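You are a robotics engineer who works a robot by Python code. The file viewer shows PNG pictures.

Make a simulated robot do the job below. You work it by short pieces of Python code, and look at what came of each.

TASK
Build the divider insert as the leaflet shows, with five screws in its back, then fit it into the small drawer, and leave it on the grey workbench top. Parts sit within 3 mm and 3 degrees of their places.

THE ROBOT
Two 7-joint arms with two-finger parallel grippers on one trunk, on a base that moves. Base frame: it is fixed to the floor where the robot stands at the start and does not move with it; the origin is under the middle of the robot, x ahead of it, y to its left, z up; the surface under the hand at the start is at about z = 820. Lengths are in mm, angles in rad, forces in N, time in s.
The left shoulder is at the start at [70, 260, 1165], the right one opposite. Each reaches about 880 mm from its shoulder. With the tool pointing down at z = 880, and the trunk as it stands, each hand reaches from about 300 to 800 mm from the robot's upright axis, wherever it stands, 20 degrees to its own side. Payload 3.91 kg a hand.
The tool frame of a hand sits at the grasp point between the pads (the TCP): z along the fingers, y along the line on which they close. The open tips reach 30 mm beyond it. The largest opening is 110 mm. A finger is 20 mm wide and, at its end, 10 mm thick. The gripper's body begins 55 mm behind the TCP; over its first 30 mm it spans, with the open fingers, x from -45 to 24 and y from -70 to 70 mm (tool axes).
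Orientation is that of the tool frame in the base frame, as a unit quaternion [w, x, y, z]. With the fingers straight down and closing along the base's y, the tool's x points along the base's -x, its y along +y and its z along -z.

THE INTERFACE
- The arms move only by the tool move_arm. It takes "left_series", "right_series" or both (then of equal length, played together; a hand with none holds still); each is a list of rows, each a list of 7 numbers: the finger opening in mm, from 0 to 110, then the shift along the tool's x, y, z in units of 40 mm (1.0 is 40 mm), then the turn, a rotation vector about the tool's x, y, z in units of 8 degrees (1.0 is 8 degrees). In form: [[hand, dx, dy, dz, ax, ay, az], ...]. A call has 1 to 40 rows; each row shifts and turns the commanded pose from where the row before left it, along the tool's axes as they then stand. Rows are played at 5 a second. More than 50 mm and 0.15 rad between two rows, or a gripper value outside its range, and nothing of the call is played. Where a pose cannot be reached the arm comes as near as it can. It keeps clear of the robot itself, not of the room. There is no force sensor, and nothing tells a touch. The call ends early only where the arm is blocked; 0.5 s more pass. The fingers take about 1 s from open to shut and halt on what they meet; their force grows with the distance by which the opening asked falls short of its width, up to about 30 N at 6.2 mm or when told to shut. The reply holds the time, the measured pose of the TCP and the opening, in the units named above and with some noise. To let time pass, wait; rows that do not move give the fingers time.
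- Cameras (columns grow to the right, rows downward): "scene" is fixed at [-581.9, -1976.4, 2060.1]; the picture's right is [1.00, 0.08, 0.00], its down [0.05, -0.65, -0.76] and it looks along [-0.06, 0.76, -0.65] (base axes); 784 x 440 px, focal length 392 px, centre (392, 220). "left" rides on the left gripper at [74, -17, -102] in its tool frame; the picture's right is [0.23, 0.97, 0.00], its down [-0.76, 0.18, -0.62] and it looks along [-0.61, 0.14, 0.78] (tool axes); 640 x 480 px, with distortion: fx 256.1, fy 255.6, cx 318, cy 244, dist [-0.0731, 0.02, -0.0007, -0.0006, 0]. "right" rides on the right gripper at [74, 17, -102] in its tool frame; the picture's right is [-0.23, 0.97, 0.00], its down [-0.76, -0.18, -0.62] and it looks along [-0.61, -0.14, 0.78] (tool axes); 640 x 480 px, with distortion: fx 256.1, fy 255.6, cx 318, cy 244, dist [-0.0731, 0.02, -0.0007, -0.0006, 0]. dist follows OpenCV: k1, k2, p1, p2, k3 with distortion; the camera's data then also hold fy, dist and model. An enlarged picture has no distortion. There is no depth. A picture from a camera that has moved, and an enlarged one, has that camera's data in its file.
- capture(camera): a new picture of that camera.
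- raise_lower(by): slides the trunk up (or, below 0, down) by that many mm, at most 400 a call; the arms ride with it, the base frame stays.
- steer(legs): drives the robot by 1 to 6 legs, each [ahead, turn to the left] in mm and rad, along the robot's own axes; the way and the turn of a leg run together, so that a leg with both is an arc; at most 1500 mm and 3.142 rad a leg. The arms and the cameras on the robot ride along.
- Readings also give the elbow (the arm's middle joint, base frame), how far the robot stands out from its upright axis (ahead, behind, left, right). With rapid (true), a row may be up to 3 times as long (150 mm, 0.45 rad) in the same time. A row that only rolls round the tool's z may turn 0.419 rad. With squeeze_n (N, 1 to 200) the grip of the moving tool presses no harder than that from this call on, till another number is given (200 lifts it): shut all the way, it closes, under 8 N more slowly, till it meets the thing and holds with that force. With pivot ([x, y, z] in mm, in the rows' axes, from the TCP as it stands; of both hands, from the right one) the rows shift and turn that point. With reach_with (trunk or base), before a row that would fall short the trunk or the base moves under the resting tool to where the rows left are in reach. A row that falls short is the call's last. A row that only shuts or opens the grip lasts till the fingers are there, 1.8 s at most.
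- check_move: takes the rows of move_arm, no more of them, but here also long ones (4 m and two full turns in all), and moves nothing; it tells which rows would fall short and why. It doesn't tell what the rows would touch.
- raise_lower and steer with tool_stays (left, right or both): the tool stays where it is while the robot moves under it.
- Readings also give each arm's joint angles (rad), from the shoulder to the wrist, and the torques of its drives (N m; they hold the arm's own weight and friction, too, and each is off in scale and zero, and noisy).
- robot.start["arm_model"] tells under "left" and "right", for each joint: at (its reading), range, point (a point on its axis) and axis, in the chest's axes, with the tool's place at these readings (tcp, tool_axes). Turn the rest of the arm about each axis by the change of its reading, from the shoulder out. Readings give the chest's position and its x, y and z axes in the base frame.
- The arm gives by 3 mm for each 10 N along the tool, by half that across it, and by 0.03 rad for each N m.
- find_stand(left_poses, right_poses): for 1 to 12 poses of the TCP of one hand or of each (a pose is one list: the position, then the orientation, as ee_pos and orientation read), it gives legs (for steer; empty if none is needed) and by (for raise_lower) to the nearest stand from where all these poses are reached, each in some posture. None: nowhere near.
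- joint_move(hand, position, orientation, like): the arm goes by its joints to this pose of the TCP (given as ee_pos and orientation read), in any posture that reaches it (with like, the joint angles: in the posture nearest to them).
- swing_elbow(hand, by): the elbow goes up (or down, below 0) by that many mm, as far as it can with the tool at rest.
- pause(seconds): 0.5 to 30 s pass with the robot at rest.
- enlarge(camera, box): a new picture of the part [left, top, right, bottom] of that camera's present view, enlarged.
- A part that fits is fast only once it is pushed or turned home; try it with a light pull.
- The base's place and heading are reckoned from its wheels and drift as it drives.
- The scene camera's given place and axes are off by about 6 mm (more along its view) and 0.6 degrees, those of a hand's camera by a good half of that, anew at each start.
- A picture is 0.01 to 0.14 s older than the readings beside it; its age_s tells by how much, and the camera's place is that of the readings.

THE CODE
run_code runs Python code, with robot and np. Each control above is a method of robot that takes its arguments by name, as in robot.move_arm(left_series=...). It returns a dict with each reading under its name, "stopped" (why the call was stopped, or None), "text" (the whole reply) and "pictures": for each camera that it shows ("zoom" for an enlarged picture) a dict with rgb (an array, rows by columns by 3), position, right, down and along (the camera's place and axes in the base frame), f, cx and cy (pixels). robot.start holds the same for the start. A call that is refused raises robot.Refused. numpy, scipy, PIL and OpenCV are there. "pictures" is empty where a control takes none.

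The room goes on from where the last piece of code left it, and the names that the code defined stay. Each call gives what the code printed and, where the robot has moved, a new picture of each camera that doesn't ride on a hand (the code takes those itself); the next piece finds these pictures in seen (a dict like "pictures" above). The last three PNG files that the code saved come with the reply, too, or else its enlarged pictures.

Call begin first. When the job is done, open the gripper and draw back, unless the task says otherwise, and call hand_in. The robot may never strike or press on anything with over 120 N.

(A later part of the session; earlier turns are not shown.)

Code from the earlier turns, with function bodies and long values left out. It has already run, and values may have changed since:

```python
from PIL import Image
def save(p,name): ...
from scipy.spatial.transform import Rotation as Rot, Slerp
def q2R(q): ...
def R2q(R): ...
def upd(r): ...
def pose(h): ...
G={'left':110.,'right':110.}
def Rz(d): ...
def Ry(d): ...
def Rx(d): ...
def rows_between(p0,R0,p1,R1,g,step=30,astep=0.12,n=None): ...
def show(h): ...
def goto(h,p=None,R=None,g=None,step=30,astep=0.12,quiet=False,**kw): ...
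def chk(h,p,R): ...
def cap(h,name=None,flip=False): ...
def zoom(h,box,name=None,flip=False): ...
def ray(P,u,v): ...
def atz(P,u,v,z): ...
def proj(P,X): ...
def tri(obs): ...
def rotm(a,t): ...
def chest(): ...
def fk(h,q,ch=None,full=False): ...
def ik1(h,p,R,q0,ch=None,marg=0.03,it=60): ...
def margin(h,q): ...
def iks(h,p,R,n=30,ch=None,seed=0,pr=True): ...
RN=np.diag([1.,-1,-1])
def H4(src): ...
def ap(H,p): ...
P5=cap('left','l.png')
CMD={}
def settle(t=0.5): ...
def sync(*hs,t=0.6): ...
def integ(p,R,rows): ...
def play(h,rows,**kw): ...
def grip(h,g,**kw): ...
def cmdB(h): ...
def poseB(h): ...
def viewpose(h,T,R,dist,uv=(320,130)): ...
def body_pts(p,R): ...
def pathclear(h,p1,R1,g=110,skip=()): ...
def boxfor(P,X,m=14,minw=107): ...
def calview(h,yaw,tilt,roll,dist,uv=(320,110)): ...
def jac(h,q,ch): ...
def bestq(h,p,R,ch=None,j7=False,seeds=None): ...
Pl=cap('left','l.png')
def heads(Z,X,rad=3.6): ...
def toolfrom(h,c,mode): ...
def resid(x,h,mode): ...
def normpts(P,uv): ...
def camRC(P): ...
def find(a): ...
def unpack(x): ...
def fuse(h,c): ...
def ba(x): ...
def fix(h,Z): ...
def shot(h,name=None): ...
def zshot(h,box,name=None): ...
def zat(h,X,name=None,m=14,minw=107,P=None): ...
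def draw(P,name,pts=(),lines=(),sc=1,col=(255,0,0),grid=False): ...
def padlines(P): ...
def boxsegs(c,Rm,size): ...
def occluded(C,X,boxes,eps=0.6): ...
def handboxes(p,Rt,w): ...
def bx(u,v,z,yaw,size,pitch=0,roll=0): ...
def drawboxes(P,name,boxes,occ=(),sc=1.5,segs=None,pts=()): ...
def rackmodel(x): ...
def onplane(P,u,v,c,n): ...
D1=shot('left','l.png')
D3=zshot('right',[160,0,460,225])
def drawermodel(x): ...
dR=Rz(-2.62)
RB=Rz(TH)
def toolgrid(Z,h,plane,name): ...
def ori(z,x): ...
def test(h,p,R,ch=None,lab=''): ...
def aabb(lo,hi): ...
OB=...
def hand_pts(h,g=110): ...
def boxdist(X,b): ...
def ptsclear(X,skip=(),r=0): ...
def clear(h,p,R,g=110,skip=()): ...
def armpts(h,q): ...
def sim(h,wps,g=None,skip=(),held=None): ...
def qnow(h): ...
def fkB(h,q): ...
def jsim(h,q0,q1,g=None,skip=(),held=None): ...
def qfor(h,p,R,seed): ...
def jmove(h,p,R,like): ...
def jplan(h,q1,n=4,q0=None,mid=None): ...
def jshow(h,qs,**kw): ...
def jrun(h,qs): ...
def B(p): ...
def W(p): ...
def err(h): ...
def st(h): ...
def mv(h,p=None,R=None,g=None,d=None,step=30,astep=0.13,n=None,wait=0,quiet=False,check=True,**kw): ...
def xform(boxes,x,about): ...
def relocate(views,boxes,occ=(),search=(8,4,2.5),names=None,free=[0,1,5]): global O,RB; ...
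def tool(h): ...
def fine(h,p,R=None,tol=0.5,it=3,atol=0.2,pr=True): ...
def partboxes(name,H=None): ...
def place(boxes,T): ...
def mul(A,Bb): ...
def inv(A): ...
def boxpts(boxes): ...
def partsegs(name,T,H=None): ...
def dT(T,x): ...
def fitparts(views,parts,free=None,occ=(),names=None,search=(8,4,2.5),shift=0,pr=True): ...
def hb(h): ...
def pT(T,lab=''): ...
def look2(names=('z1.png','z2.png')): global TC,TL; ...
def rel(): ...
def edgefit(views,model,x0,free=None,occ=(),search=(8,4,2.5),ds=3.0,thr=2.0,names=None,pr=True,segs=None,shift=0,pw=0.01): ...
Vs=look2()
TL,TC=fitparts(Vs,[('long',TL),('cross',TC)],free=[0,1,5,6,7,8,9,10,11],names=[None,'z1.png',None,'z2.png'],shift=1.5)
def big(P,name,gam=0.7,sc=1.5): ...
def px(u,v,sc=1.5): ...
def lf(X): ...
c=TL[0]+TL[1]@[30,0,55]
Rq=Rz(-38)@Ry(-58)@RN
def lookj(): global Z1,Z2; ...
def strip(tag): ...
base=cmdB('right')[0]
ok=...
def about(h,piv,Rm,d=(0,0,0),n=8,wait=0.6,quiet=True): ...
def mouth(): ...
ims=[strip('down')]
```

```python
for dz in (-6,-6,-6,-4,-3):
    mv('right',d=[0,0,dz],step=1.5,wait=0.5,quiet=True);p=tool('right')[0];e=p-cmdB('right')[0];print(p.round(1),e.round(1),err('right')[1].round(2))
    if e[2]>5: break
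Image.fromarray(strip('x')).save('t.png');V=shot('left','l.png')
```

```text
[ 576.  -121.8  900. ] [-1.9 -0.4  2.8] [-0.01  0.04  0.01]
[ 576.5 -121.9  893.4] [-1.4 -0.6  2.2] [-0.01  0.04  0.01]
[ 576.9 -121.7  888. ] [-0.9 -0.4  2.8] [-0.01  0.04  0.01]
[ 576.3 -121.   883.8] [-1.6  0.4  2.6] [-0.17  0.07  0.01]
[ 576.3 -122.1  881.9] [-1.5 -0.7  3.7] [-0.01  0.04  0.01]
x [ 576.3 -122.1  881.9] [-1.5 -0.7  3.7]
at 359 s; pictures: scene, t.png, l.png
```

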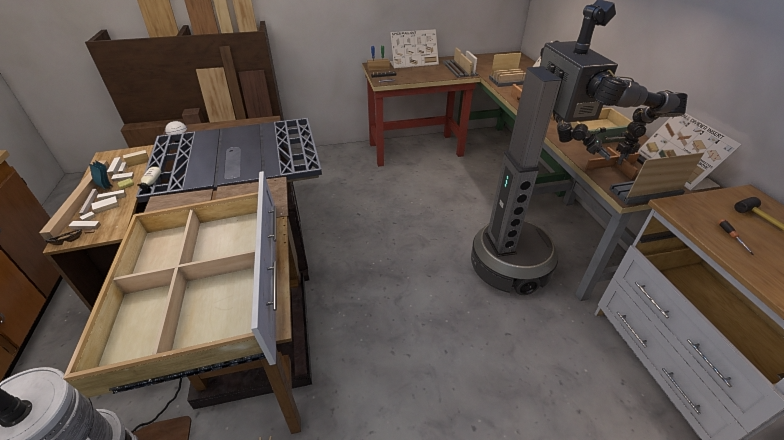

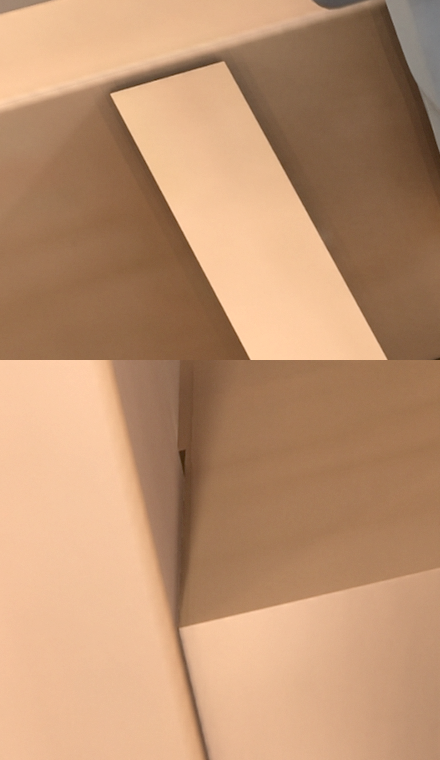

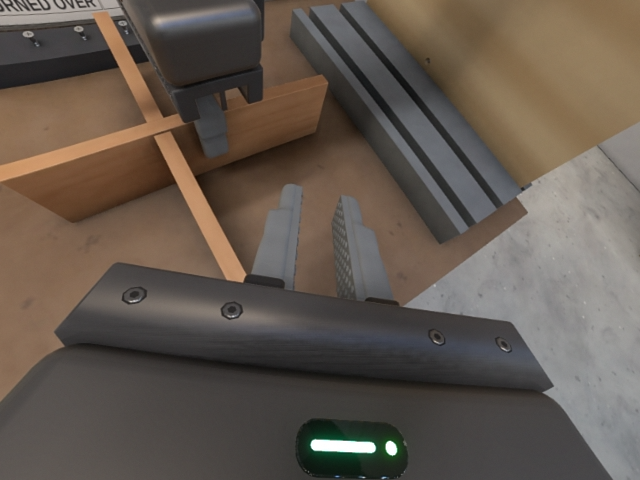

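```python
ims=[]
for dz in (-3,-3,-3):
    mv('right',d=[0,0,dz],step=1,wait=0.6,quiet=True);ims.append(strip('push'));print(err('right')[1].round(2))
Image.fromarray(np.hstack(ims)).save('t.png')
```

```text
push [ 576.  -122.4  879.4] [-1.8 -1.1  4.2]
[0.15 0.02 0.01]
push [ 576.1 -122.3  879.4] [-1.8 -0.9  7.2]
[0.15 0.02 0.01]
push [ 576.6 -121.8  879.2] [-1.2 -0.4 10. ]
[ 0.12 -0.14  0.01]
at 363 s; pictures: scene, t.png
```

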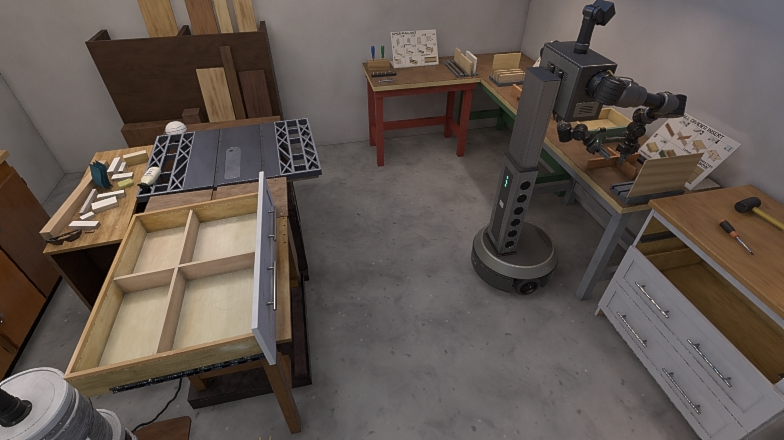

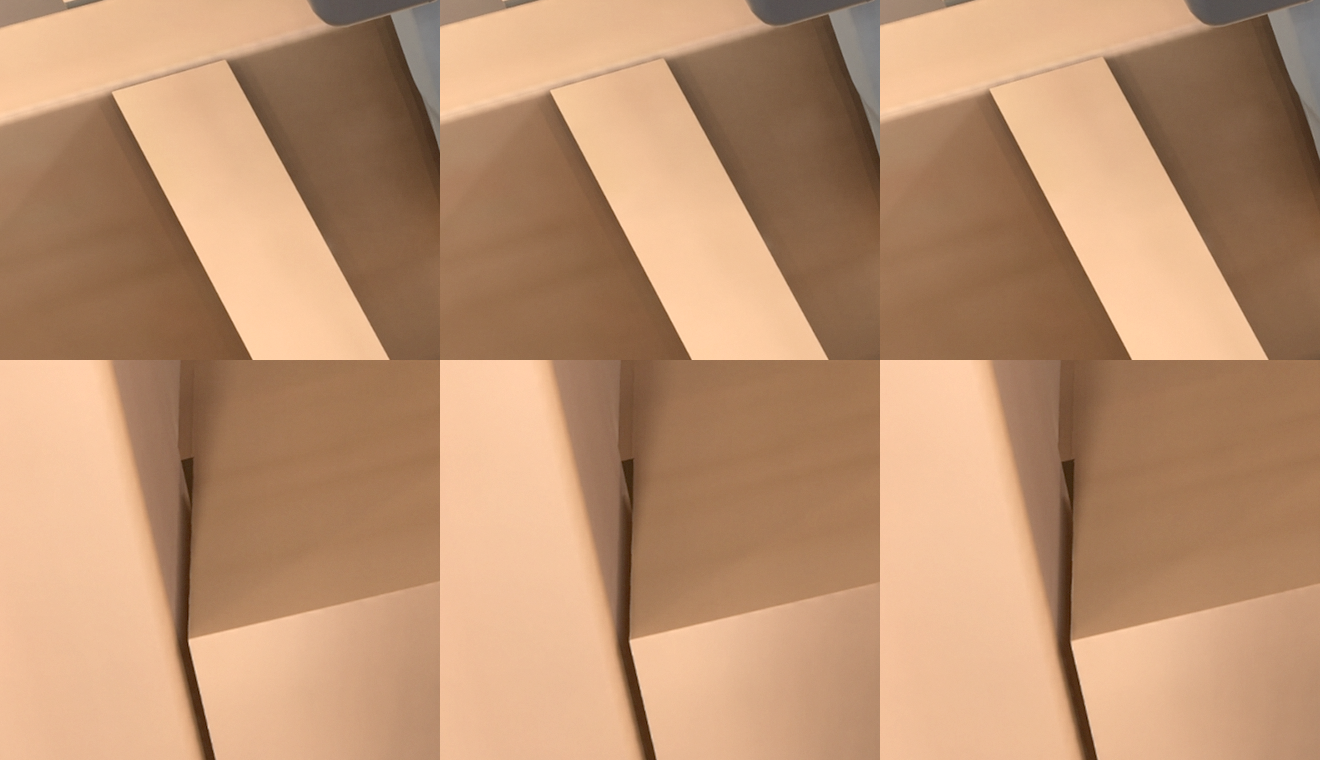

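```python
mv('right',d=[0,0,9],step=3,wait=0.5,quiet=True);ims=[strip('unloaded')]
mv('right',d=[0,0,10],step=2,wait=1.5,quiet=True)
bL=boxfor(shot('left'),[c+[-3,0,15]],14,90);ims.append(strip('lift'))
Image.fromarray(np.hstack(ims)).save('t.png');V=shot('left','l.png')
```

```text
unloaded [ 576.7 -122.3  880.9] [-1.1 -0.9  2.7]
lift [ 576.7 -121.7  890.7] [-1.1 -0.3  2.5]
at 368 s; pictures: scene, t.png, l.png
```

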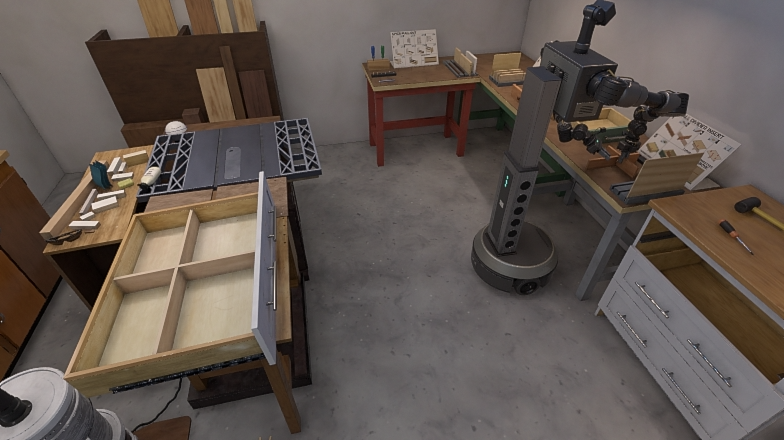

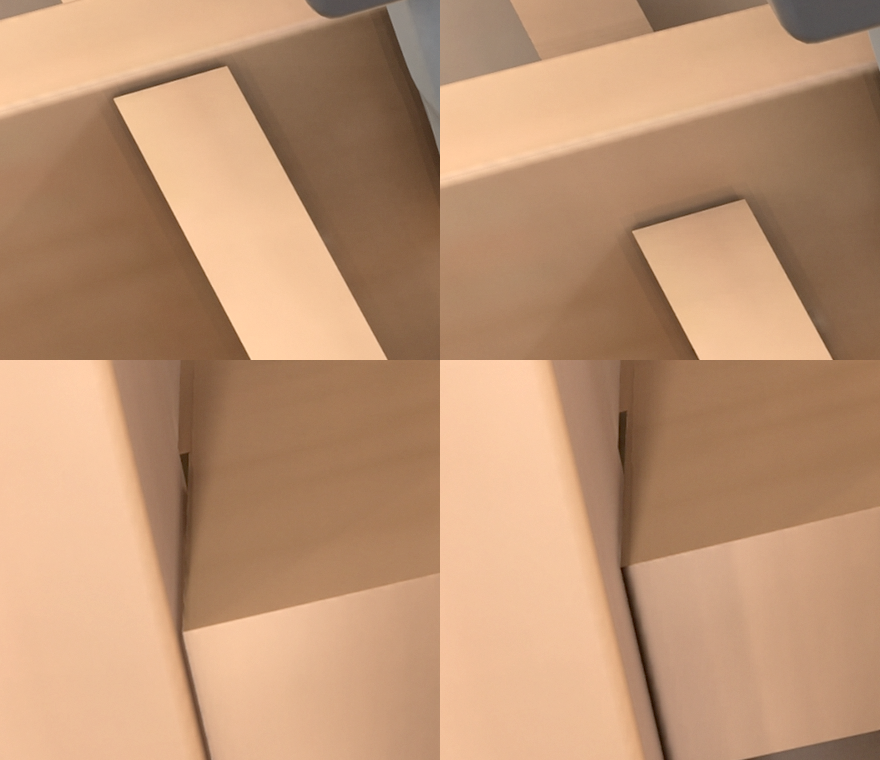

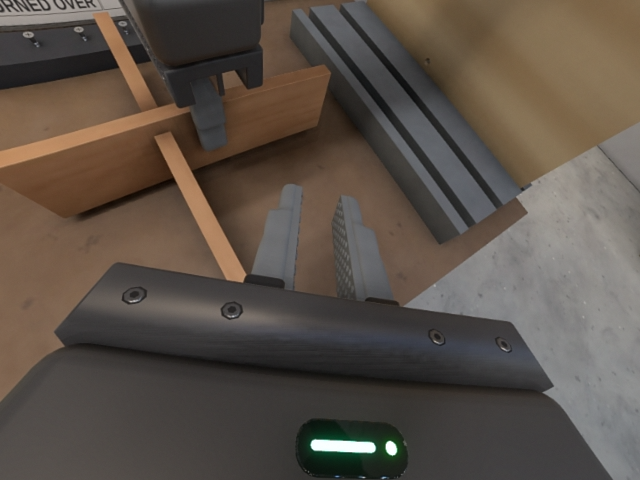

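```python
mv('right',d=[0,0,-14],step=2,wait=0.5)
play('right',[[g,0,0,0,0,0,0] for g in (8,11,14,18,24,30,36,36)]);settle()
mv('right',d=[0,0,65],step=15)
mv('left',[430,-100,975],Rq,step=15)
mv('left',[480,60,1020],Rz(-60)@Ry(-58)@RN,g=110,step=20)
mv('right',[539,-89,960],RN,step=20,wait=1)
TL=(np.array([545.5,-88.3,820]),Rz(0.5));TC=(np.array([575.7,-113,820]),Rz(90.4))
def look3():
    V0=shot('left');V1=zat('left',boxpts(place(partboxes('long'),TL)+place(partboxes('cross'),TC)),P=V0,m=5);V0['occ']=V1['occ']=hb('right')
    V2=shot('right');V2['occ']=hb('left');return [V0,V1,V2]
Vs=look3()
TL,TC=fitparts(Vs,[('long',TL),('cross',TC)],free=[0,1,5,6,7,11],names=[None,'z1.png','z2.png'],shift=1.5);pT(TL);pT(TC);T=rel()
```

```text
R B [ 577.4 -122.8  880.8] x [-0.01  1.   -0.  ] z [-0.003 -0.002 -1.   ] w 11.9 err [-0.4 -1.4  6.6] [-0.04 -0.12 -0.05] q [ 1.34  0.06 -2.15  1.41 -0.95 -0.13 -1.81]
R B [ 576.9 -122.6  940.6] x [-0.01  1.    0.  ] z [-0.003  0.    -1.   ] w 35.6 err [-1.  -1.3  1.4] [ 0.12 -0.14 -0.05] q [ 1.46  0.1  -2.09  1.57 -1.04 -0.11 -1.72]
Traceback (most recent call last):
  File "code82", line 5, in <module>
    mv('left',[430,-100,975],Rq,step=15)
    ~~^^^^^^^^^^^^^^^^^^^^^^^^^^^^^^^^^^
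  File "code49", line 18, in mv
    if 'every row is in reach' not in c['text']: raise RuntimeError(c['text'])
                                                 ^^^^^^^^^^^^^^^^^^^^^^^^^^^^^
RuntimeError: left hand would fall short: row 2, 3, 4 (row 2: joint 5, 7 at its end (1 is at the shoulder); short by 7.0 mm and 0.0 rad; another posture of the arm reaches the last pose; with reach_with the robot looks for a place from which the rows are in reach)
at 374 s; pictures: scene
```

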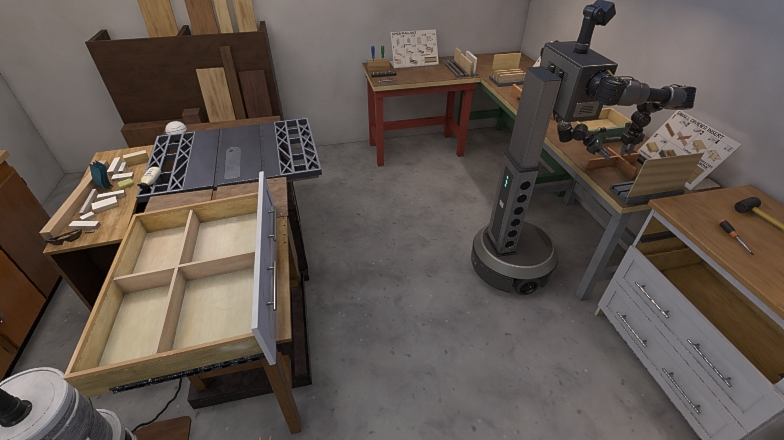

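```python
mv('left',[440,-20,985],Rz(-52)@Ry(-58)@RN,step=20)
mv('left',[470,90,1020],Rz(-62)@Ry(-58)@RN,g=110,step=20)
mv('right',[539,-89,960],RN,step=20,wait=1)
TL=(np.array([545.5,-88.3,820]),Rz(0.5));TC=(np.array([575.7,-113,820]),Rz(90.4))
def look3():
    V0=shot('left');V1=zat('left',boxpts(place(partboxes('long'),TL)+place(partboxes('cross'),TC)),P=V0,m=5);V0['occ']=V1['occ']=hb('right')
    V2=shot('right');V2['occ']=hb('left');return [V0,V1,V2]
Vs=look3()
TL,TC=fitparts(Vs,[('long',TL),('cross',TC)],free=[0,1,5,6,7,11],names=[None,'z1.png','z2.png'],shift=1.5);pT(TL);pT(TC);T=rel()
```

```text
L B [439.3 -18.7 987.5] x [ 0.32 -0.42  0.85] z [ 0.524 -0.667 -0.53 ] w 20.0 err [-0.7  1.3  2.5] [ 0.11 -0.16  0.04] q [ 0.72  0.52 -2.1   2.25  0.94 -0.85 -2.77]
L B [ 468.5   89.5 1021.2] x [ 0.25 -0.47  0.85] z [ 0.398 -0.749 -0.53 ] w 110.0 err [-1.5 -0.5  1.2] [ 0.05 -0.05 -0.06] q [ 1.03  0.96 -2.11  2.33  0.33 -0.5  -2.34]
R B [536.9 -87.8 962.3] x [ 1. -0. -0.] z [-0.002  0.    -1.   ] w 35.6 err [-2.1  1.2  2.3] [ 0.02  0.11 -0.04] q [ 1.41  0.07 -1.93  1.7  -1.22 -0.2   0.  ]
fit [0.7  1.41 0.   0.   0.   0.01 0.19 1.68 0.   0.   0.   0.12] n 1424 med px 0.19 [[0.5, -0.1, -0.2], [-0.5, 0.1, -0.3]]
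 [546.2  -86.89 820.  ] rot zyx [0.51 0.   0.  ]
 [ 575.89 -111.32  820.  ] rot zyx [90.52  0.    0.  ]
slot mouth in long frame [29.47  0.3   0.  ] rot [0.01 0.   0.  ]
at 382 s; pictures: scene, z1.png, z2.png
```

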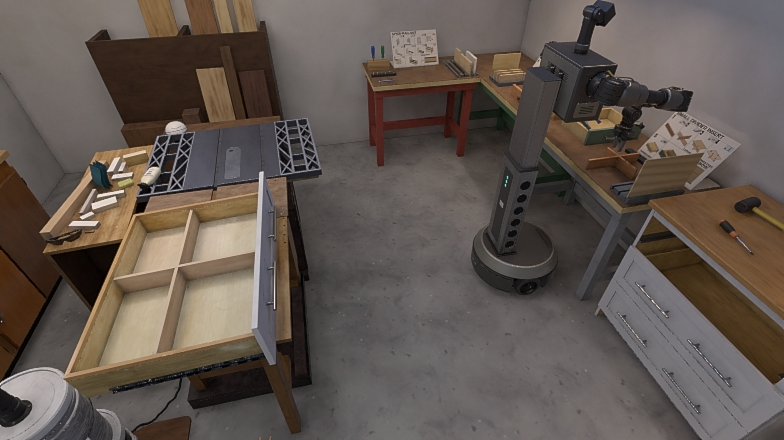

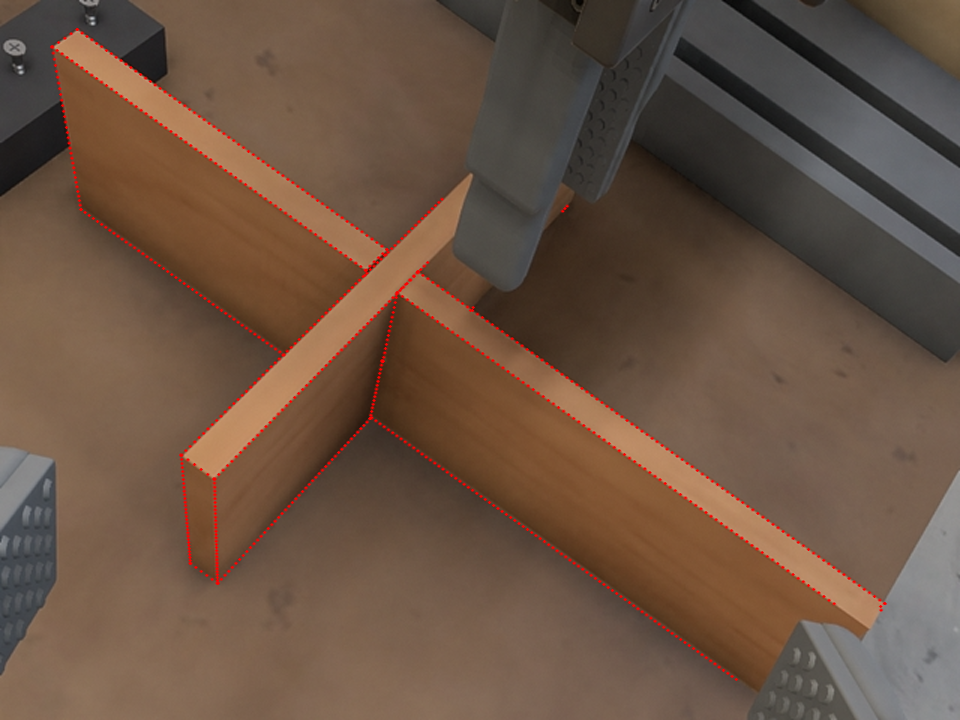

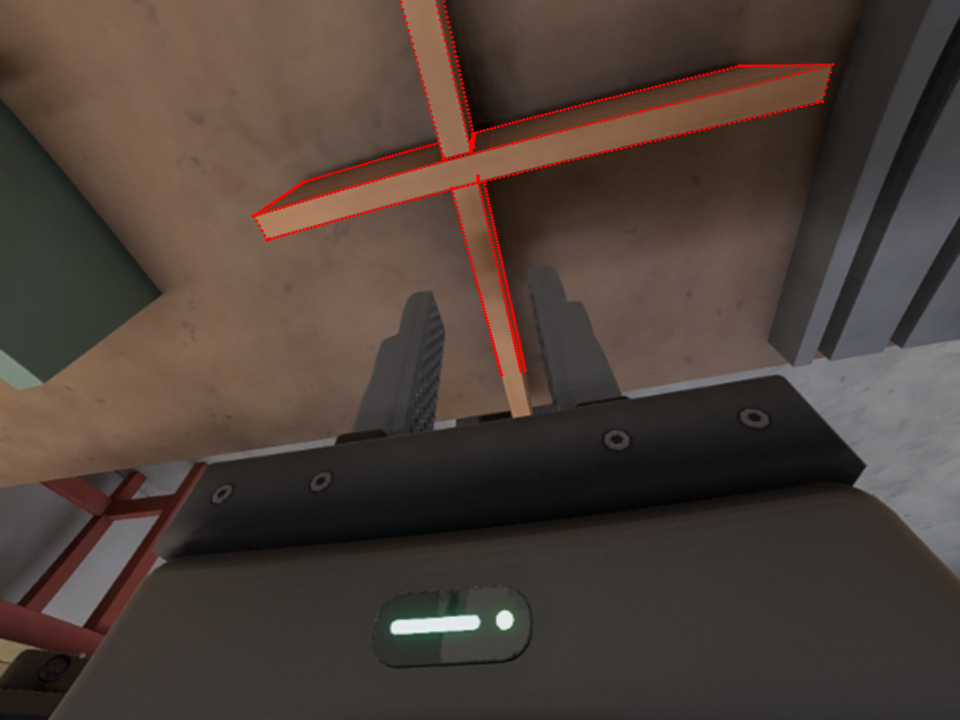

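```python
pg=TL[0]+TL[1]@[-5,0,61];Rg=Rz(0.5)@RN
mv('right',pg+[0,0,45],Rg,step=15);fine('right',pg+[0,0,45],Rg,tol=0.7,it=2)
mv('right',d=[0,0,-45],step=10,wait=0.5)
grip('right',0);settle();st('right')
E4=shot('right');HRL=mul(inv((E4['tp'],E4['tR'])),TL);HRC=mul(inv((E4['tp'],E4['tR'])),TC)
mv('right',d=[0,0,15],step=4);mv('right',d=[0,0,70],step=15,wait=0.5)
OB['long']=[];OB['load']=[]
heldR=boxpts(place(partboxes('long'),HRL)+place(partboxes('cross'),HRC))
mv('left',[520,230,1100],Rz(-80)@Ry(-70)@RN,step=25)
RH=Rx(88)@RN
sim('right',[([550,-70,1050],Rx(30)@RN),([550,-30,1100],RH)],g=12,held=heldR)
LH=ori([0,-1,0],[0,0,-1])
for R_ in (LH,ori([0,-1,0],[0,0,1])): test('left',[585,30,1055],R_)
shot('right','r.png');
```

```text
R B [538.7 -87.4 928.7] x [ 1.    0.01 -0.  ] z [-0.002  0.002 -1.   ] w 35.6 err [-2.5 -0.5  2.7] [0.13 0.1  0.04] q [ 1.35  0.06 -1.96  1.61 -1.17 -0.23 -0.08]
fine right 2 [ 0.37  1.19 -0.72] [-0.13 -0.09  0.01]
R B [542.1 -87.9 880.8] x [1.   0.01 0.  ] z [ 0.     0.002 -1.   ] w 35.6 err [-1.9 -0.9  2.7] [0.26 0.07 0.01] q [ 1.26  0.04 -2.01  1.47 -1.09 -0.26 -0.19]
R B [542.  -87.9 880.8] x [1.   0.01 0.  ] z [ 0.     0.002 -1.   ] w 11.4 err [-2.  -0.8  2.7] [0.26 0.07 0.01] q [ 1.26  0.04 -2.01  1.47 -1.09 -0.26 -0.18]
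R B [541.4 -87.3 895.6] x [ 1.    0.01 -0.  ] z [-0.002  0.002 -1.   ] w 11.4 err [-2.6 -0.2  2.5] [0.28 0.18 0.01] q [ 1.29  0.04 -2.01  1.51 -1.1  -0.25 -0.15]
R B [541.6 -88.  963.8] x [ 1.    0.01 -0.  ] z [-0.002  0.002 -1.   ] w 11.4 err [-2.4 -0.9  0.7] [0.28 0.18 0.01] q [ 1.41  0.07 -1.93  1.67 -1.22 -0.19 -0.03]
L B [ 519.1  231.5 1101. ] x [ 0.06 -0.33  0.94] z [ 0.161 -0.928 -0.336] w 110.0 err [-0.9  1.5  1. ] [-0.34 -0.14 -0.19] q [ 1.34  1.34 -2.05  2.05 -0.04  0.51 -2.24]
[ 550.  -70. 1050.] hand (119.7, 'table') arm (180.8, 'back') load (63.1, 'strip') other 234 q [ 1.39  0.41 -1.71  1.92 -0.9  -0.14 -0.2 ] e 0
[ 550.  -30. 1100.] hand (152.3, 'back') arm (25.0, 'back') load (94.3, 'table') other 205 q [ 0.89  0.59 -1.48  1.79 -0.14  0.38 -0.68] e 0
every row is in reach
 left [585, 30, 1055] m 0.89 [ 0.59  0.67 -1.    1.62 -0.51  0.61  0.64] elbow [ 383.  432. 1136.] wrist [ 559.  284. 1090.]
 left [585, 30, 1055] m 0.81 [ 0.95  0.74 -1.72  1.64  0.17  0.64 -2.19] elbow [ 438.  447. 1207.] wrist [ 547.  282. 1082.]
at 394 s; pictures: scene, r.png
```

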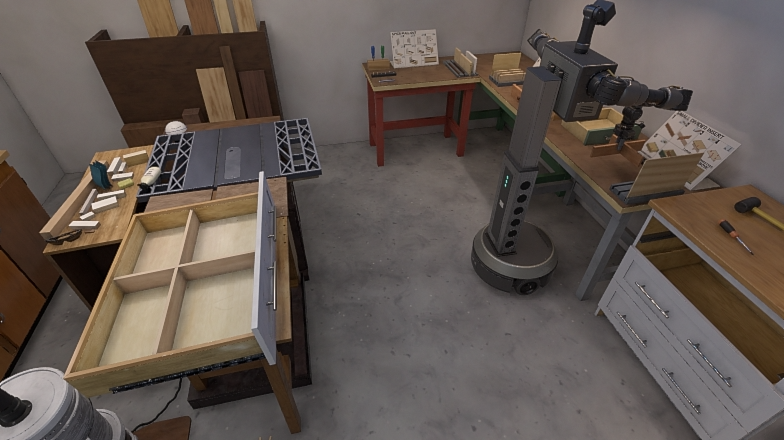

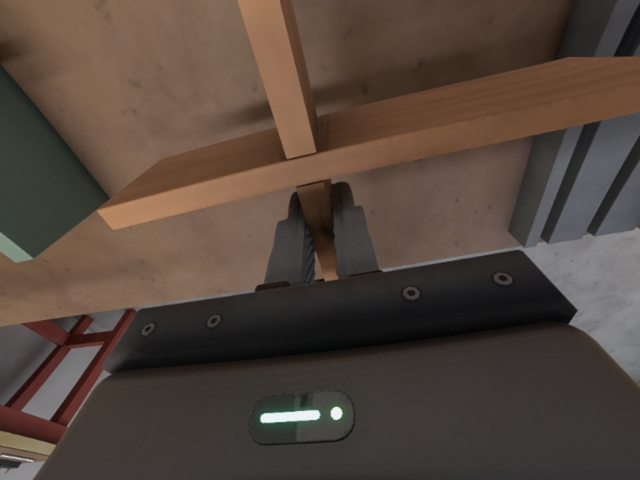

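```python
RH=Rx(82)@RN
sim('right',[([550,-70,1090],Rx(30)@RN),([550,-25,1170],RH)],g=12,held=heldR)
mv('right',[550,-70,1090],Rx(30)@RN,step=15,astep=0.06)
mv('right',[550,-25,1170],RH,step=15,astep=0.06,wait=0.5)
TL=mul(cmdB('right'),HRL);TC=mul(cmdB('right'),HRC);OB['load']=place(partboxes('long'),TL)+place(partboxes('cross'),TC)
LH=ori(TC[1][:,2],-TC[1][:,0]);pL=TC[0]+TC[1]@[-20,0,3];print(pL,LH)
pre=pL-LH[:,2]*130
sim('left',[(pre+[0,30,0],LH@Rz(-120)),(pre+[0,30,0],LH@Rz(-60)),(pre,LH)])
sim('left',[(pre+[0,30,0],LH@Rz(120)),(pre+[0,30,0],LH@Rz(60)),(pre,LH)])
```

```text
[ 550.  -70. 1090.] hand (123.0, 'table') arm (205.4, 'back') load (66.3, 'strip') other 233 q [ 1.46  0.41 -1.66  1.98 -0.96 -0.1  -0.12] e 0
[ 550.  -25. 1170.] hand (182.0, 'back') arm (88.8, 'back') load (142.8, 'table') other 209 q [ 1.04  0.62 -1.42  1.97 -0.27  0.2  -0.51] e 0
every row is in reach
R B [ 547.9  -71.6 1093.2] x [ 1.  0. -0.] z [-0.004  0.499 -0.867] w 11.4 err [-2.1 -1.6  3.2] [-0.07  0.17  0.13] q [ 1.47  0.42 -1.66  1.98 -0.96 -0.09 -0.12]
R B [ 548.7  -24.  1172.3] x [ 1.    0.01 -0.  ] z [-0.005  0.99  -0.141] w 11.4 err [-1.3  1.   2.3] [-0.12  0.01  0.3 ] q [ 1.04  0.62 -1.41  1.97 -0.28  0.2  -0.51]
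[ 583.588   25.685 1117.995] [[-0.001  1.    -0.   ]
 [-0.14  -0.    -0.99 ]
 [-0.99  -0.001  0.14 ]]
[ 584.  184. 1100.] hand (80.2, 'drivers') arm (44.0, 'drivers') load  other 164 q [ 1.06  0.97 -1.99  1.56  0.68  1.   -2.9 ] e 0
[ 584.  184. 1100.] hand (100.9, 'drivers') arm (19.4, 'drivers') load  other 157 q [ 1.34  0.72 -2.47  1.13  1.37  0.98 -2.9 ] e 0.497
[ 584.  154. 1100.] hand (78.3, 'drawer') arm (47.8, 'drivers') load  other 131 q [ 1.2   0.21 -2.47  0.13  1.37  0.82 -2.9 ] e 1.242
left hand would fall short: row 9, 10, 11, 12, 13, 14, 15, 16, 17, 18 (row 9: joint 3, 7 at its end (1 is at the shoulder); short by 1.0 mm and 0.087 rad; another posture of the arm reaches the last pose; with reach_with the robot looks for a place from which the rows are in reach)
[ 584.  184. 1100.] hand (81.0, 'drivers') arm (48.7, 'drivers') load  other 157 q [ 0.93  1.01 -1.72  1.59  0.41  1.03 -0.95] e 0
[ 584.  184. 1100.] hand (100.9, 'drivers') arm (49.0, 'drivers') load  other 157 q [ 0.82  1.02 -1.51  1.6   0.2   1.04 -0.01] e 0
[ 584.  154. 1100.] hand (73.6, 'drawer') arm (53.3, 'drivers') load  other 131 q [ 0.72  0.97 -1.31  1.64 -0.02  0.97  0.92] e 0
every row is in reach
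at 400 s; pictures: scene
```

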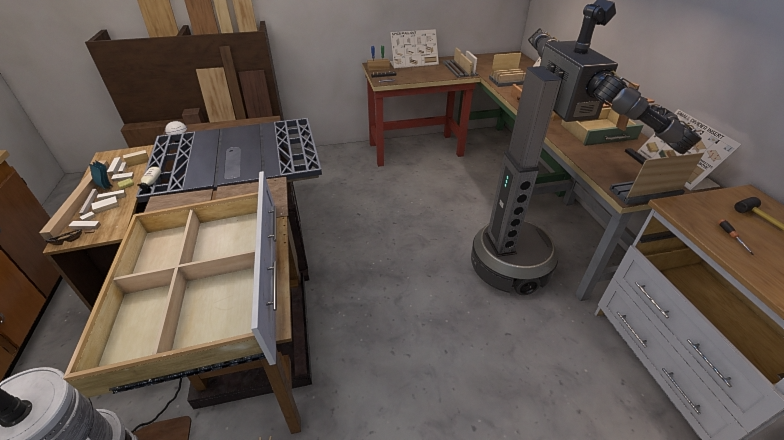

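```python
def old2new(P): return dict(P,position=dR@P['position'],right=dR@P['right'],down=dR@P['down'],along=dR@P['along'])
def raw2new(P): 
    M=Rz(-17.32);return dict(P,position=M@P['position'],right=M@P['right'],down=M@P['down'],along=M@P['along'])
print('red',tri([(old2new(D1),34,267),(raw2new(Pl),85,225),(raw2new(P5),70,95)]))
print('yel',tri([(old2new(D1),28,175),(raw2new(Pl),79,158),(raw2new(P5),155,62)]))
print('red hole',tri([(old2new(D3),49,113),(raw2new(P5),139,159)]),'yel hole',tri([(old2new(D3),120,70),(raw2new(P5),196,133),(old2new(D1),124,184)]))
```

```text
red (array([ 579.935,  550.827, 1020.152]), [2.42, 1.66, 2.55])
yel (array([ 659.653,  553.469, 1021.093]), [2.48, 1.68, 2.31])
red hole (array([575.719, 556.141, 887.767]), [1.16, 1.16]) yel hole (array([661.654, 557.262, 886.853]), [1.21, 2.36, 2.4])
at 400 s; pictures: none, as the robot has not moved
```

```python
OB['drivers']=[aabb([558,535,820],[680,575,1025]),aabb([530,505,820],[710,600,888])]
mv('left',pre+[0,30,10],LH@Rz(120));mv('left',pre+[0,30,10],LH@Rz(60));mv('left',pre+[0,30,0],LH,wait=1)
V2=shot('right');TL=mul((V2['tp'],V2['tR']),HRL);TC=mul((V2['tp'],V2['tR']),HRC)
V0=shot('left');V0['occ']=hb('right');V2['occ']=hb('left')
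TL,TC=fitparts([V0,V2],[('long',TL),('cross',TC)],free=[0,1,2,6,7,8,9,10,11],names=['z1.png','z2.png'],shift=1.5);pT(TL);pT(TC);T=rel()
```

```text
L B [ 583.8  183.6 1109.2] x [0.87 0.07 0.49] z [-0.004 -0.99   0.141] w 110.0 err [ 0.2 -0.8 -0.6] [-0.06  0.31 -0.25] q [ 0.96  1.02 -1.73  1.62  0.41  1.02 -0.93]
L B [ 583.5  183.7 1109.7] x [ 0.86 -0.08 -0.5 ] z [-0.006 -0.99   0.141] w 110.0 err [-0.1 -0.7 -0.1] [-0.02  0.34 -0.38] q [ 0.83  1.03 -1.5   1.63  0.18  1.03  0.01]
L B [ 583.8  183.6 1098.3] x [-0.   -0.14 -0.99] z [-0.003 -0.99   0.14 ] w 110.0 err [ 0.2 -0.8 -1.5] [ 0.02  0.04 -0.15] q [ 0.71  1.01 -1.3   1.6  -0.01  1.04  0.93]
fit [ 0.61  0.11 -0.14  0.    0.    0.    0.58  2.58 -0.34  1.52 -0.03  0.16] n 878 med px 0.22 [[0.1, -0.2, -0.2], [-0.1, 0.2, 0.2]]
 [ 552.83   35.17 1163.37] rot zyx [ 0.23  0.04 81.83]
 [ 582.27   34.25 1138.71] rot zyx [ 90.45 -83.35  -0.06]
slot mouth in long frame [29.43  0.46 -1.81] rot [0.07 0.16 1.52]
at 407 s; pictures: scene, z1.png, z2.png
```

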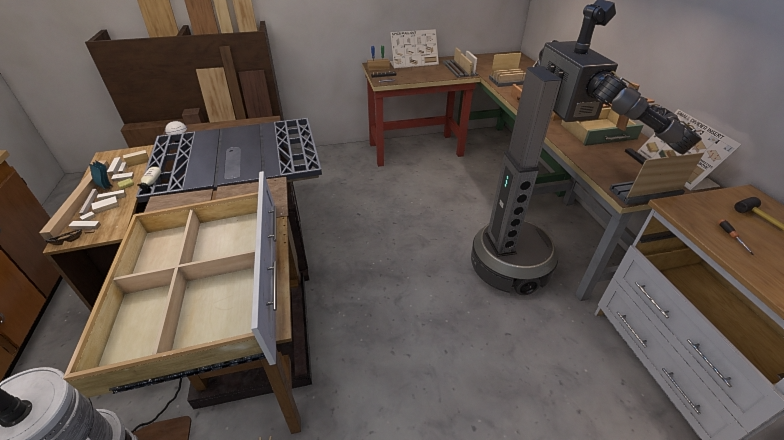

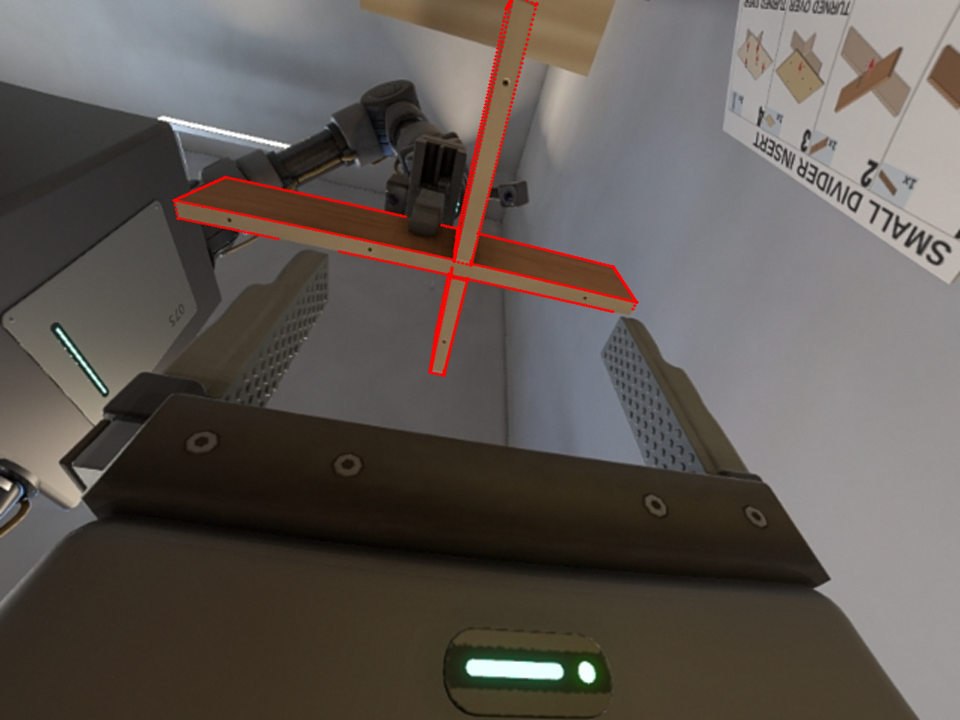

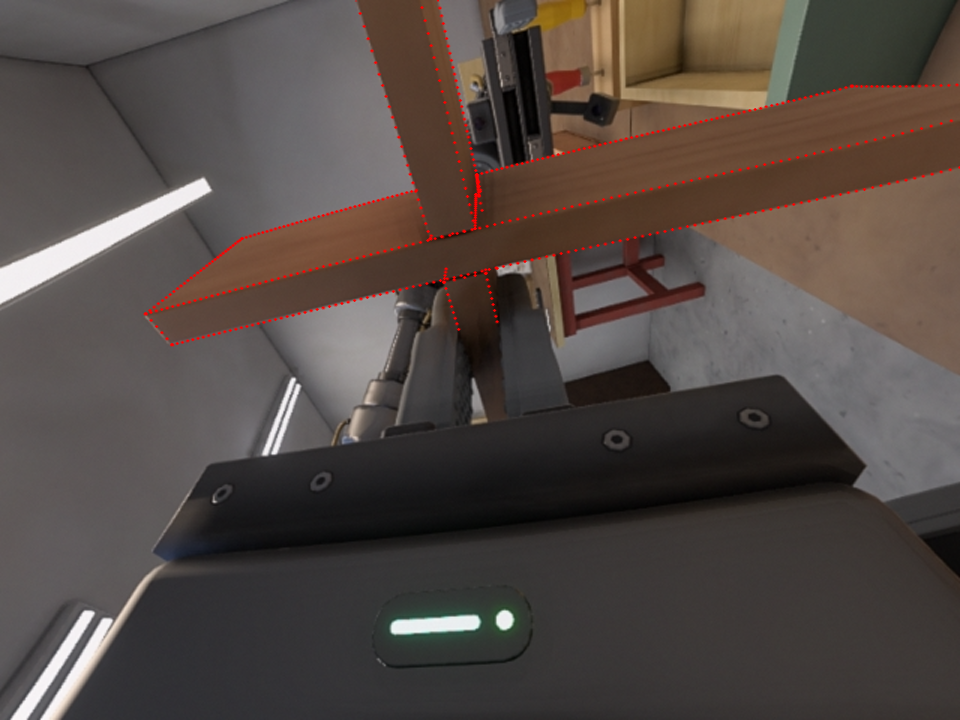

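```python
LH=ori(TC[1][:,2],-TC[1][:,0]);pL=TC[0]+TC[1]@[-20,0,3]
mv('left',pL-LH[:,2]*50,LH,g=36,step=15);fine('left',pL-LH[:,2]*50,LH,tol=0.7,it=2)
V2=shot('right');V0=shot('left');V0['occ']=hb('right');V2['occ']=hb('left')
TL,TC=fitparts([V0,V2],[('long',TL),('cross',TC)],free=[0,1,2,6,7,8,9,10,11],names=['z1.png',None],shift=1.5);T=rel()
print('in left hand',mul(inv((V0['tp'],V0['tR'])),(TC[0]+TC[1]@[-20,0,3],TC[1])))
```

```text
L B [ 581.7   78.7 1113.3] x [ 0.   -0.12 -0.99] z [-0.    -0.993  0.117] w 36.6 err [-0.3  0.1 -0.1] [-0.08 -0.03 -0.4 ] q [ 0.77  0.87 -1.34  1.74 -0.03  0.74  0.92]
fine left 2 [0.21 0.6  1.2 ] [-0.14  0.01 -0.05]
fit [-0.36 -0.64 -0.01  0.    0.    0.   -0.25 -0.87 -0.26  0.02  0.03 -0.02] n 779 med px 0.27 [[-0.0, -0.7, -0.4], [0.0, 0.7, 0.4]]
slot mouth in long frame [29.56  0.17 -1.61] rot [0.04 0.14 1.54]
in left hand (array([-1.022, -0.09 , 50.367]), array([[-1.   , -0.001, -0.002],
       [ 0.001, -1.   , -0.001],
       [-0.002, -0.001,  1.   ]]))
at 412 s; pictures: scene, z1.png
```

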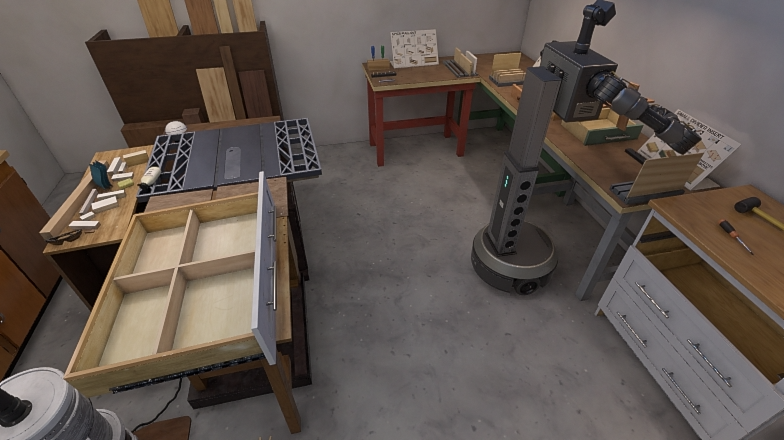

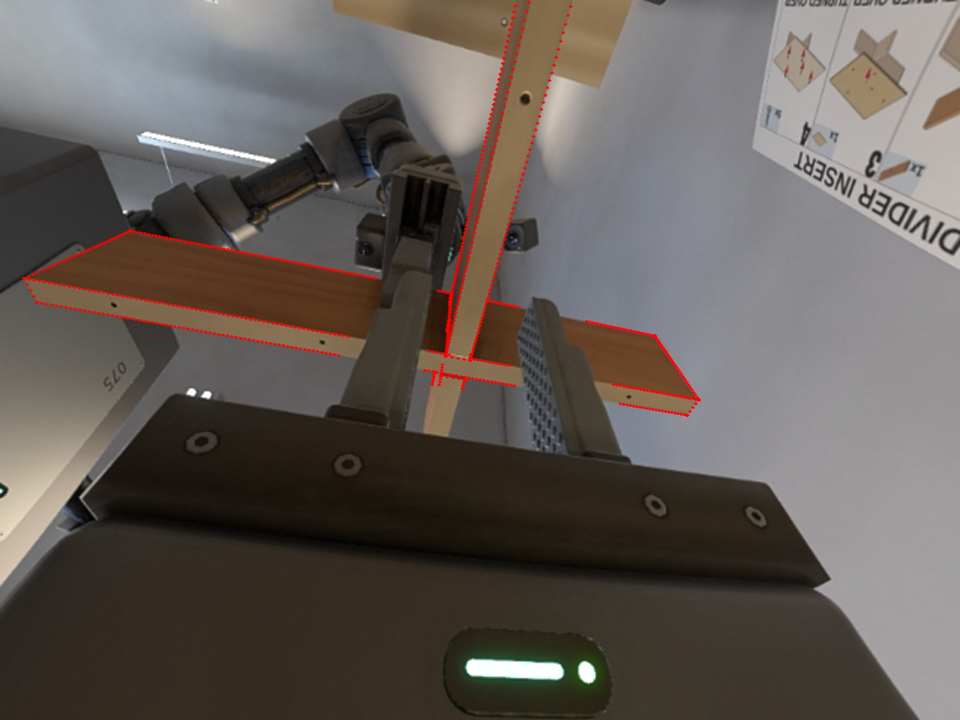

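```python
mv('left',d=LH[:,2]*50,step=8,wait=0.5)
grip('left',0);settle();st('left');st('right')
def both(piv,Rm,d=(0,0,0),n=10,wait=0.6,dry=False):
    rv=Rot.from_matrix(Rm).as_rotvec();piv=np.array(piv,float);ser={}
    for h in ('left','right'):
        p0,R0=cmdB(h);rows=[];pc,Rc=CMD[h]
        for t in np.arange(1,n+1)/n:
            Rt=Rot.from_rotvec(rv*t).as_matrix();p1=W(piv+Rt@(p0-piv)+np.array(d)*t);R1=RB@Rt@R0
            rows+=rows_between(pc,Rc,p1,R1,G[h],n=1);pc,Rc=p1,R1
        ser[h+'_series']=rows
        if dry: sim(h,[(B(pc),RB.T@Rc)],skip=('load',))
    t=robot.check_move(**ser)['text']
    if dry or 'every row is in reach' not in t: print(t);return
    r=upd(robot.move_arm(**ser))
    for h in ('left','right'): CMD[h]=integ(*CMD[h],ser[h+'_series'])
    settle(wait);st('left');st('right')
both([570,0,1150],Rx(18),d=[0,0,55],dry=True)
```

```text
L B [ 580.9   28.4 1119.1] x [ 0.   -0.11 -0.99] z [ 0.008 -0.994  0.113] w 36.6 err [-2.6  0.1  0.4] [-0.06  0.06 -0.23] q [ 0.78  0.78 -1.34  1.77 -0.05  0.62  0.92]
L B [ 582.2   27.4 1118.6] x [ 0.   -0.11 -0.99] z [ 0.007 -0.994  0.112] w 11.7 err [-1.2 -0.9 -0.1] [-0.    0.11 -0.28] q [ 0.78  0.78 -1.34  1.77 -0.05  0.62  0.92]
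R B [ 548.7  -24.1 1172.4] x [1. 0. 0.] z [-0.004  0.99  -0.141] w 11.4 err [-1.3  0.9  2.4] [-0.13 -0.08  0.22] q [ 1.04  0.62 -1.41  1.98 -0.28  0.2  -0.5 ]
[ 583.   37. 1184.] hand (95.3, 'drawer') arm (136.1, 'drawer') load  other 15 q [ 1.06  0.88 -1.34  2.   -0.34  0.33  1.1 ] e 0
every row is in reach
[ 550.  -30. 1216.] hand (179.5, 'back') arm (57.3, 'back') load  other 32 q [ 0.9   0.62 -1.32  1.95 -0.08  0.37 -0.53] e 0
every row is in reach
every row is in reach
at 416 s; pictures: scene
```

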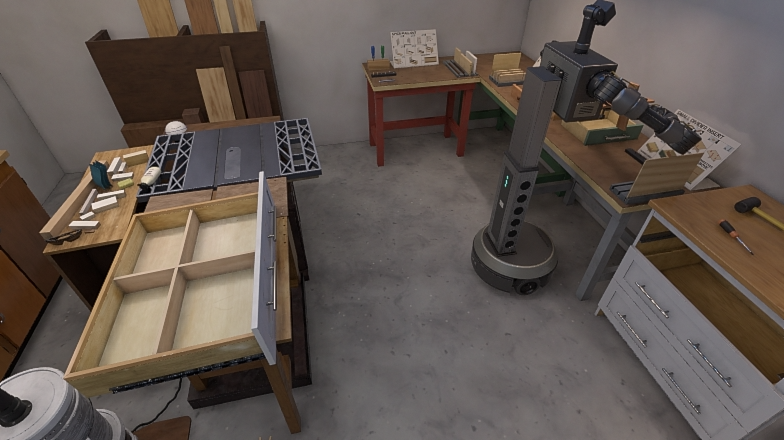

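```python
V0=shot('left');HLC=mul(inv((V0['tp'],V0['tR'])),TC);HLL=mul(inv((V0['tp'],V0['tR'])),TL)
both([570,0,1150],Rx(18),d=[0,0,55],n=14)
play('right',[[g,0,0,0,0,0,0] for g in (8,11,14,18,22,25,25,25)]);settle()
mv('left',d=-cmdB('left')[1][:,2]*65,step=8,wait=0.5)
V0=shot('left');TC=mul((V0['tp'],V0['tR']),HLC);TL=mul((V0['tp'],V0['tR']),HLL);V2=shot('right');V0['occ']=hb('right');V2['occ']=hb('left')
TL,TC=fitparts([V0,V2],[('long',TL),('cross',TC)],free=[0,1,2,3,4,5,6,7,8,10],names=['z1.png','z2.png'],shift=1.5,search=(12,8,4,2.5));T=rel()
```

```text
L B [ 582.5   35.5 1184.1] x [ 0.    0.2  -0.98] z [ 0.007 -0.98  -0.201] w 11.7 err [-0.9 -1.1  0.1] [ 0.03  0.15 -0.23] q [ 1.07  0.88 -1.35  2.   -0.33  0.34  1.1 ]
R B [ 548.6  -30.  1220. ] x [ 1. -0. -0.] z [0.002 0.985 0.171] w 11.4 err [-1.4 -0.   3.7] [-0.13  0.17 -0.08] q [ 0.9   0.62 -1.31  1.96 -0.09  0.36 -0.52]
L B [ 582.1   99.9 1195.8] x [ 0.    0.2  -0.98] z [ 0.008 -0.979 -0.202] w 11.7 err [-0.6 -0.3 -1.2] [ 0.09  0.2  -0.17] q [ 1.07  1.03 -1.32  2.01 -0.35  0.48  1.1 ]
fit [ 0.02 -0.22 -1.74  0.62 -3.9  -0.51 -0.02  0.3   1.11  0.   -0.08  0.  ] n 539 med px 0.2 [[0.2, -0.1, -0.2], [-0.2, 0.1, 0.2]]
slot mouth in long frame [29.62  0.83 -2.54] rot [-3.81 -0.04  0.94]
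at 425 s; pictures: scene, z1.png, z2.png
```

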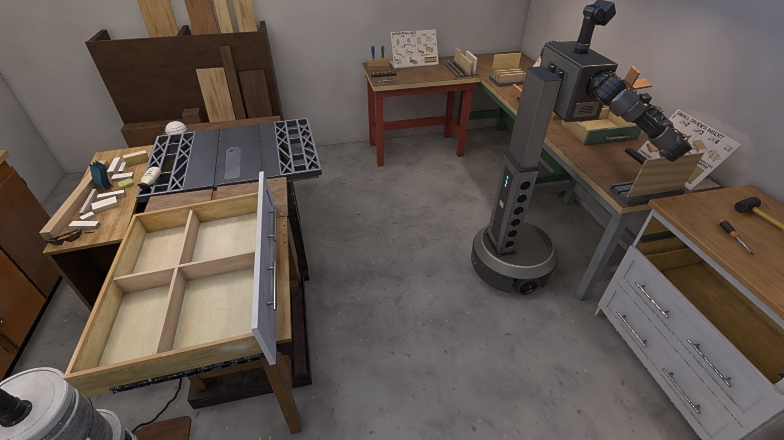

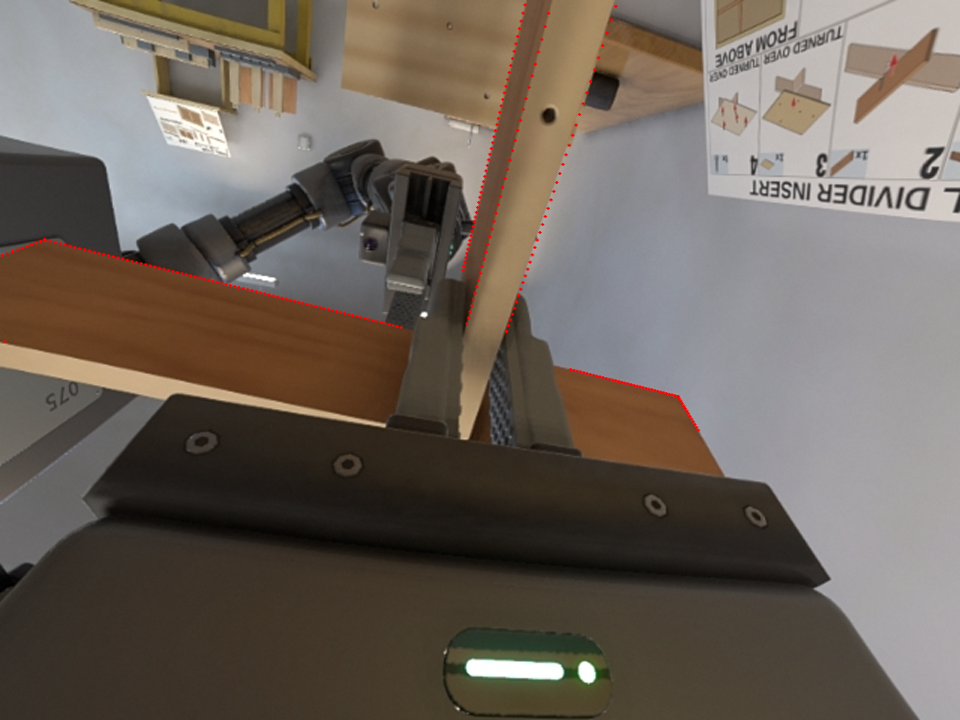

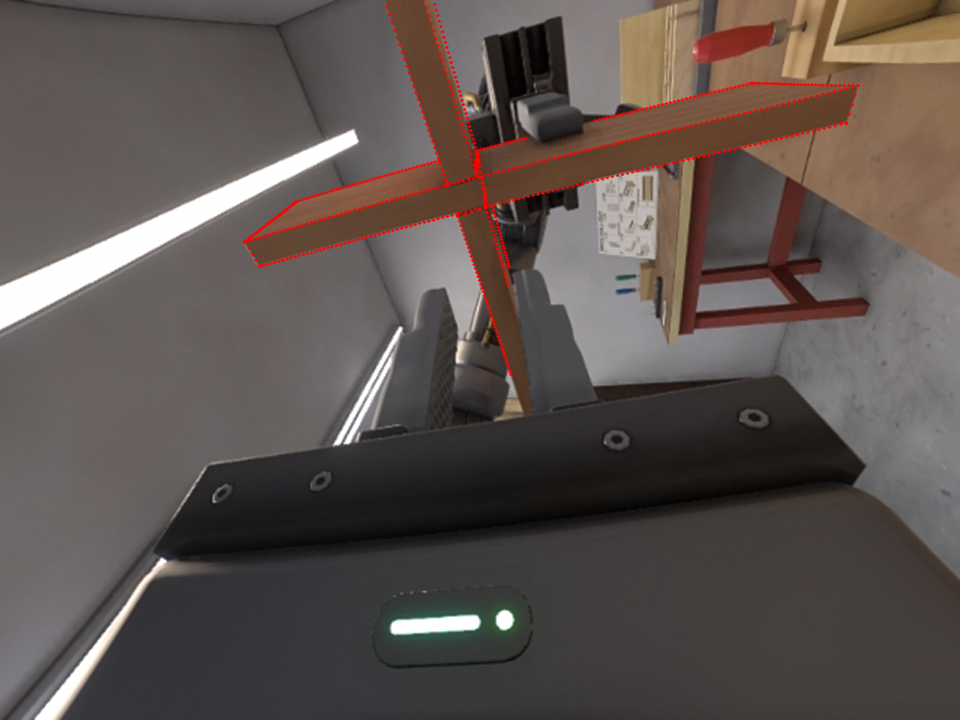

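```python
HLC=mul(inv((V0['tp'],V0['tR'])),TC);HLL=mul(inv((V0['tp'],V0['tR'])),TL)
heldL=boxpts(place(partboxes('long'),HLL)+place(partboxes('cross'),HLC));OB['load']=[]
sim('right',[([560,-120,1250],Rx(70)@RN),([580,-290,1200],Rx(15)@RN)])
mv('right',[560,-120,1250],Rx(70)@RN);mv('right',[580,-290,1200],Rx(15)@RN)
sim('left',[([580,70,1080],Rx(-35)@Rz(90)@RN),([575,20,1000],Rz(90)@RN),([580,-90,960],RN)],g=12,held=heldL)
```

```text
[ 560. -120. 1250.] hand (169.8, 'back') arm (67.6, 'back') load  other 74 q [ 1.31  0.85 -1.33  2.09 -0.53  0.3  -0.26] e 0
[ 580. -290. 1200.] hand (140.2, 'back') arm (214.6, 'back') load  other 175 q [ 1.78  0.79 -1.62  1.99 -1.36  0.27 -0.36] e 0
every row is in reach
R B [ 557.9 -120.9 1252.5] x [ 1. -0. -0.] z [ 0.001  0.94  -0.341] w 24.6 err [-2.1 -0.9  2.5] [ 0.08  0.01 -0.06] q [ 1.32  0.85 -1.34  2.1  -0.53  0.3  -0.25]
R B [ 581.4 -291.2 1203.7] x [ 1.  0. -0.] z [-0.003  0.263 -0.965] w 24.6 err [ 1.4 -1.2  3.7] [0.25 0.15 0.02] q [ 1.87  0.79 -1.74  1.99 -1.27  0.31 -0.35]
[ 580.   70. 1080.] hand (158.7, 'drawer') arm (232.3, 'drivers') load (60.6, 'drawer') other 320 q [ 1.36  0.72 -1.58  1.99 -0.91 -0.02  1.24] e 0
[ 575.   20. 1000.] hand (133.8, 'drawer') arm (245.1, 'drawer') load (36.0, 'drawer') other 233 q [ 1.44  0.17 -1.82  1.69 -1.32 -0.16  1.56] e 0
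[580. -90. 960.] hand (110.0, 'table') arm (246.5, 'drawer') load (43.4, 'drawer') other 127 q [ 1.48 -0.19 -2.08  1.33 -1.07  0.03  0.02] e 0
every row is in reach
at 428 s; pictures: scene
```

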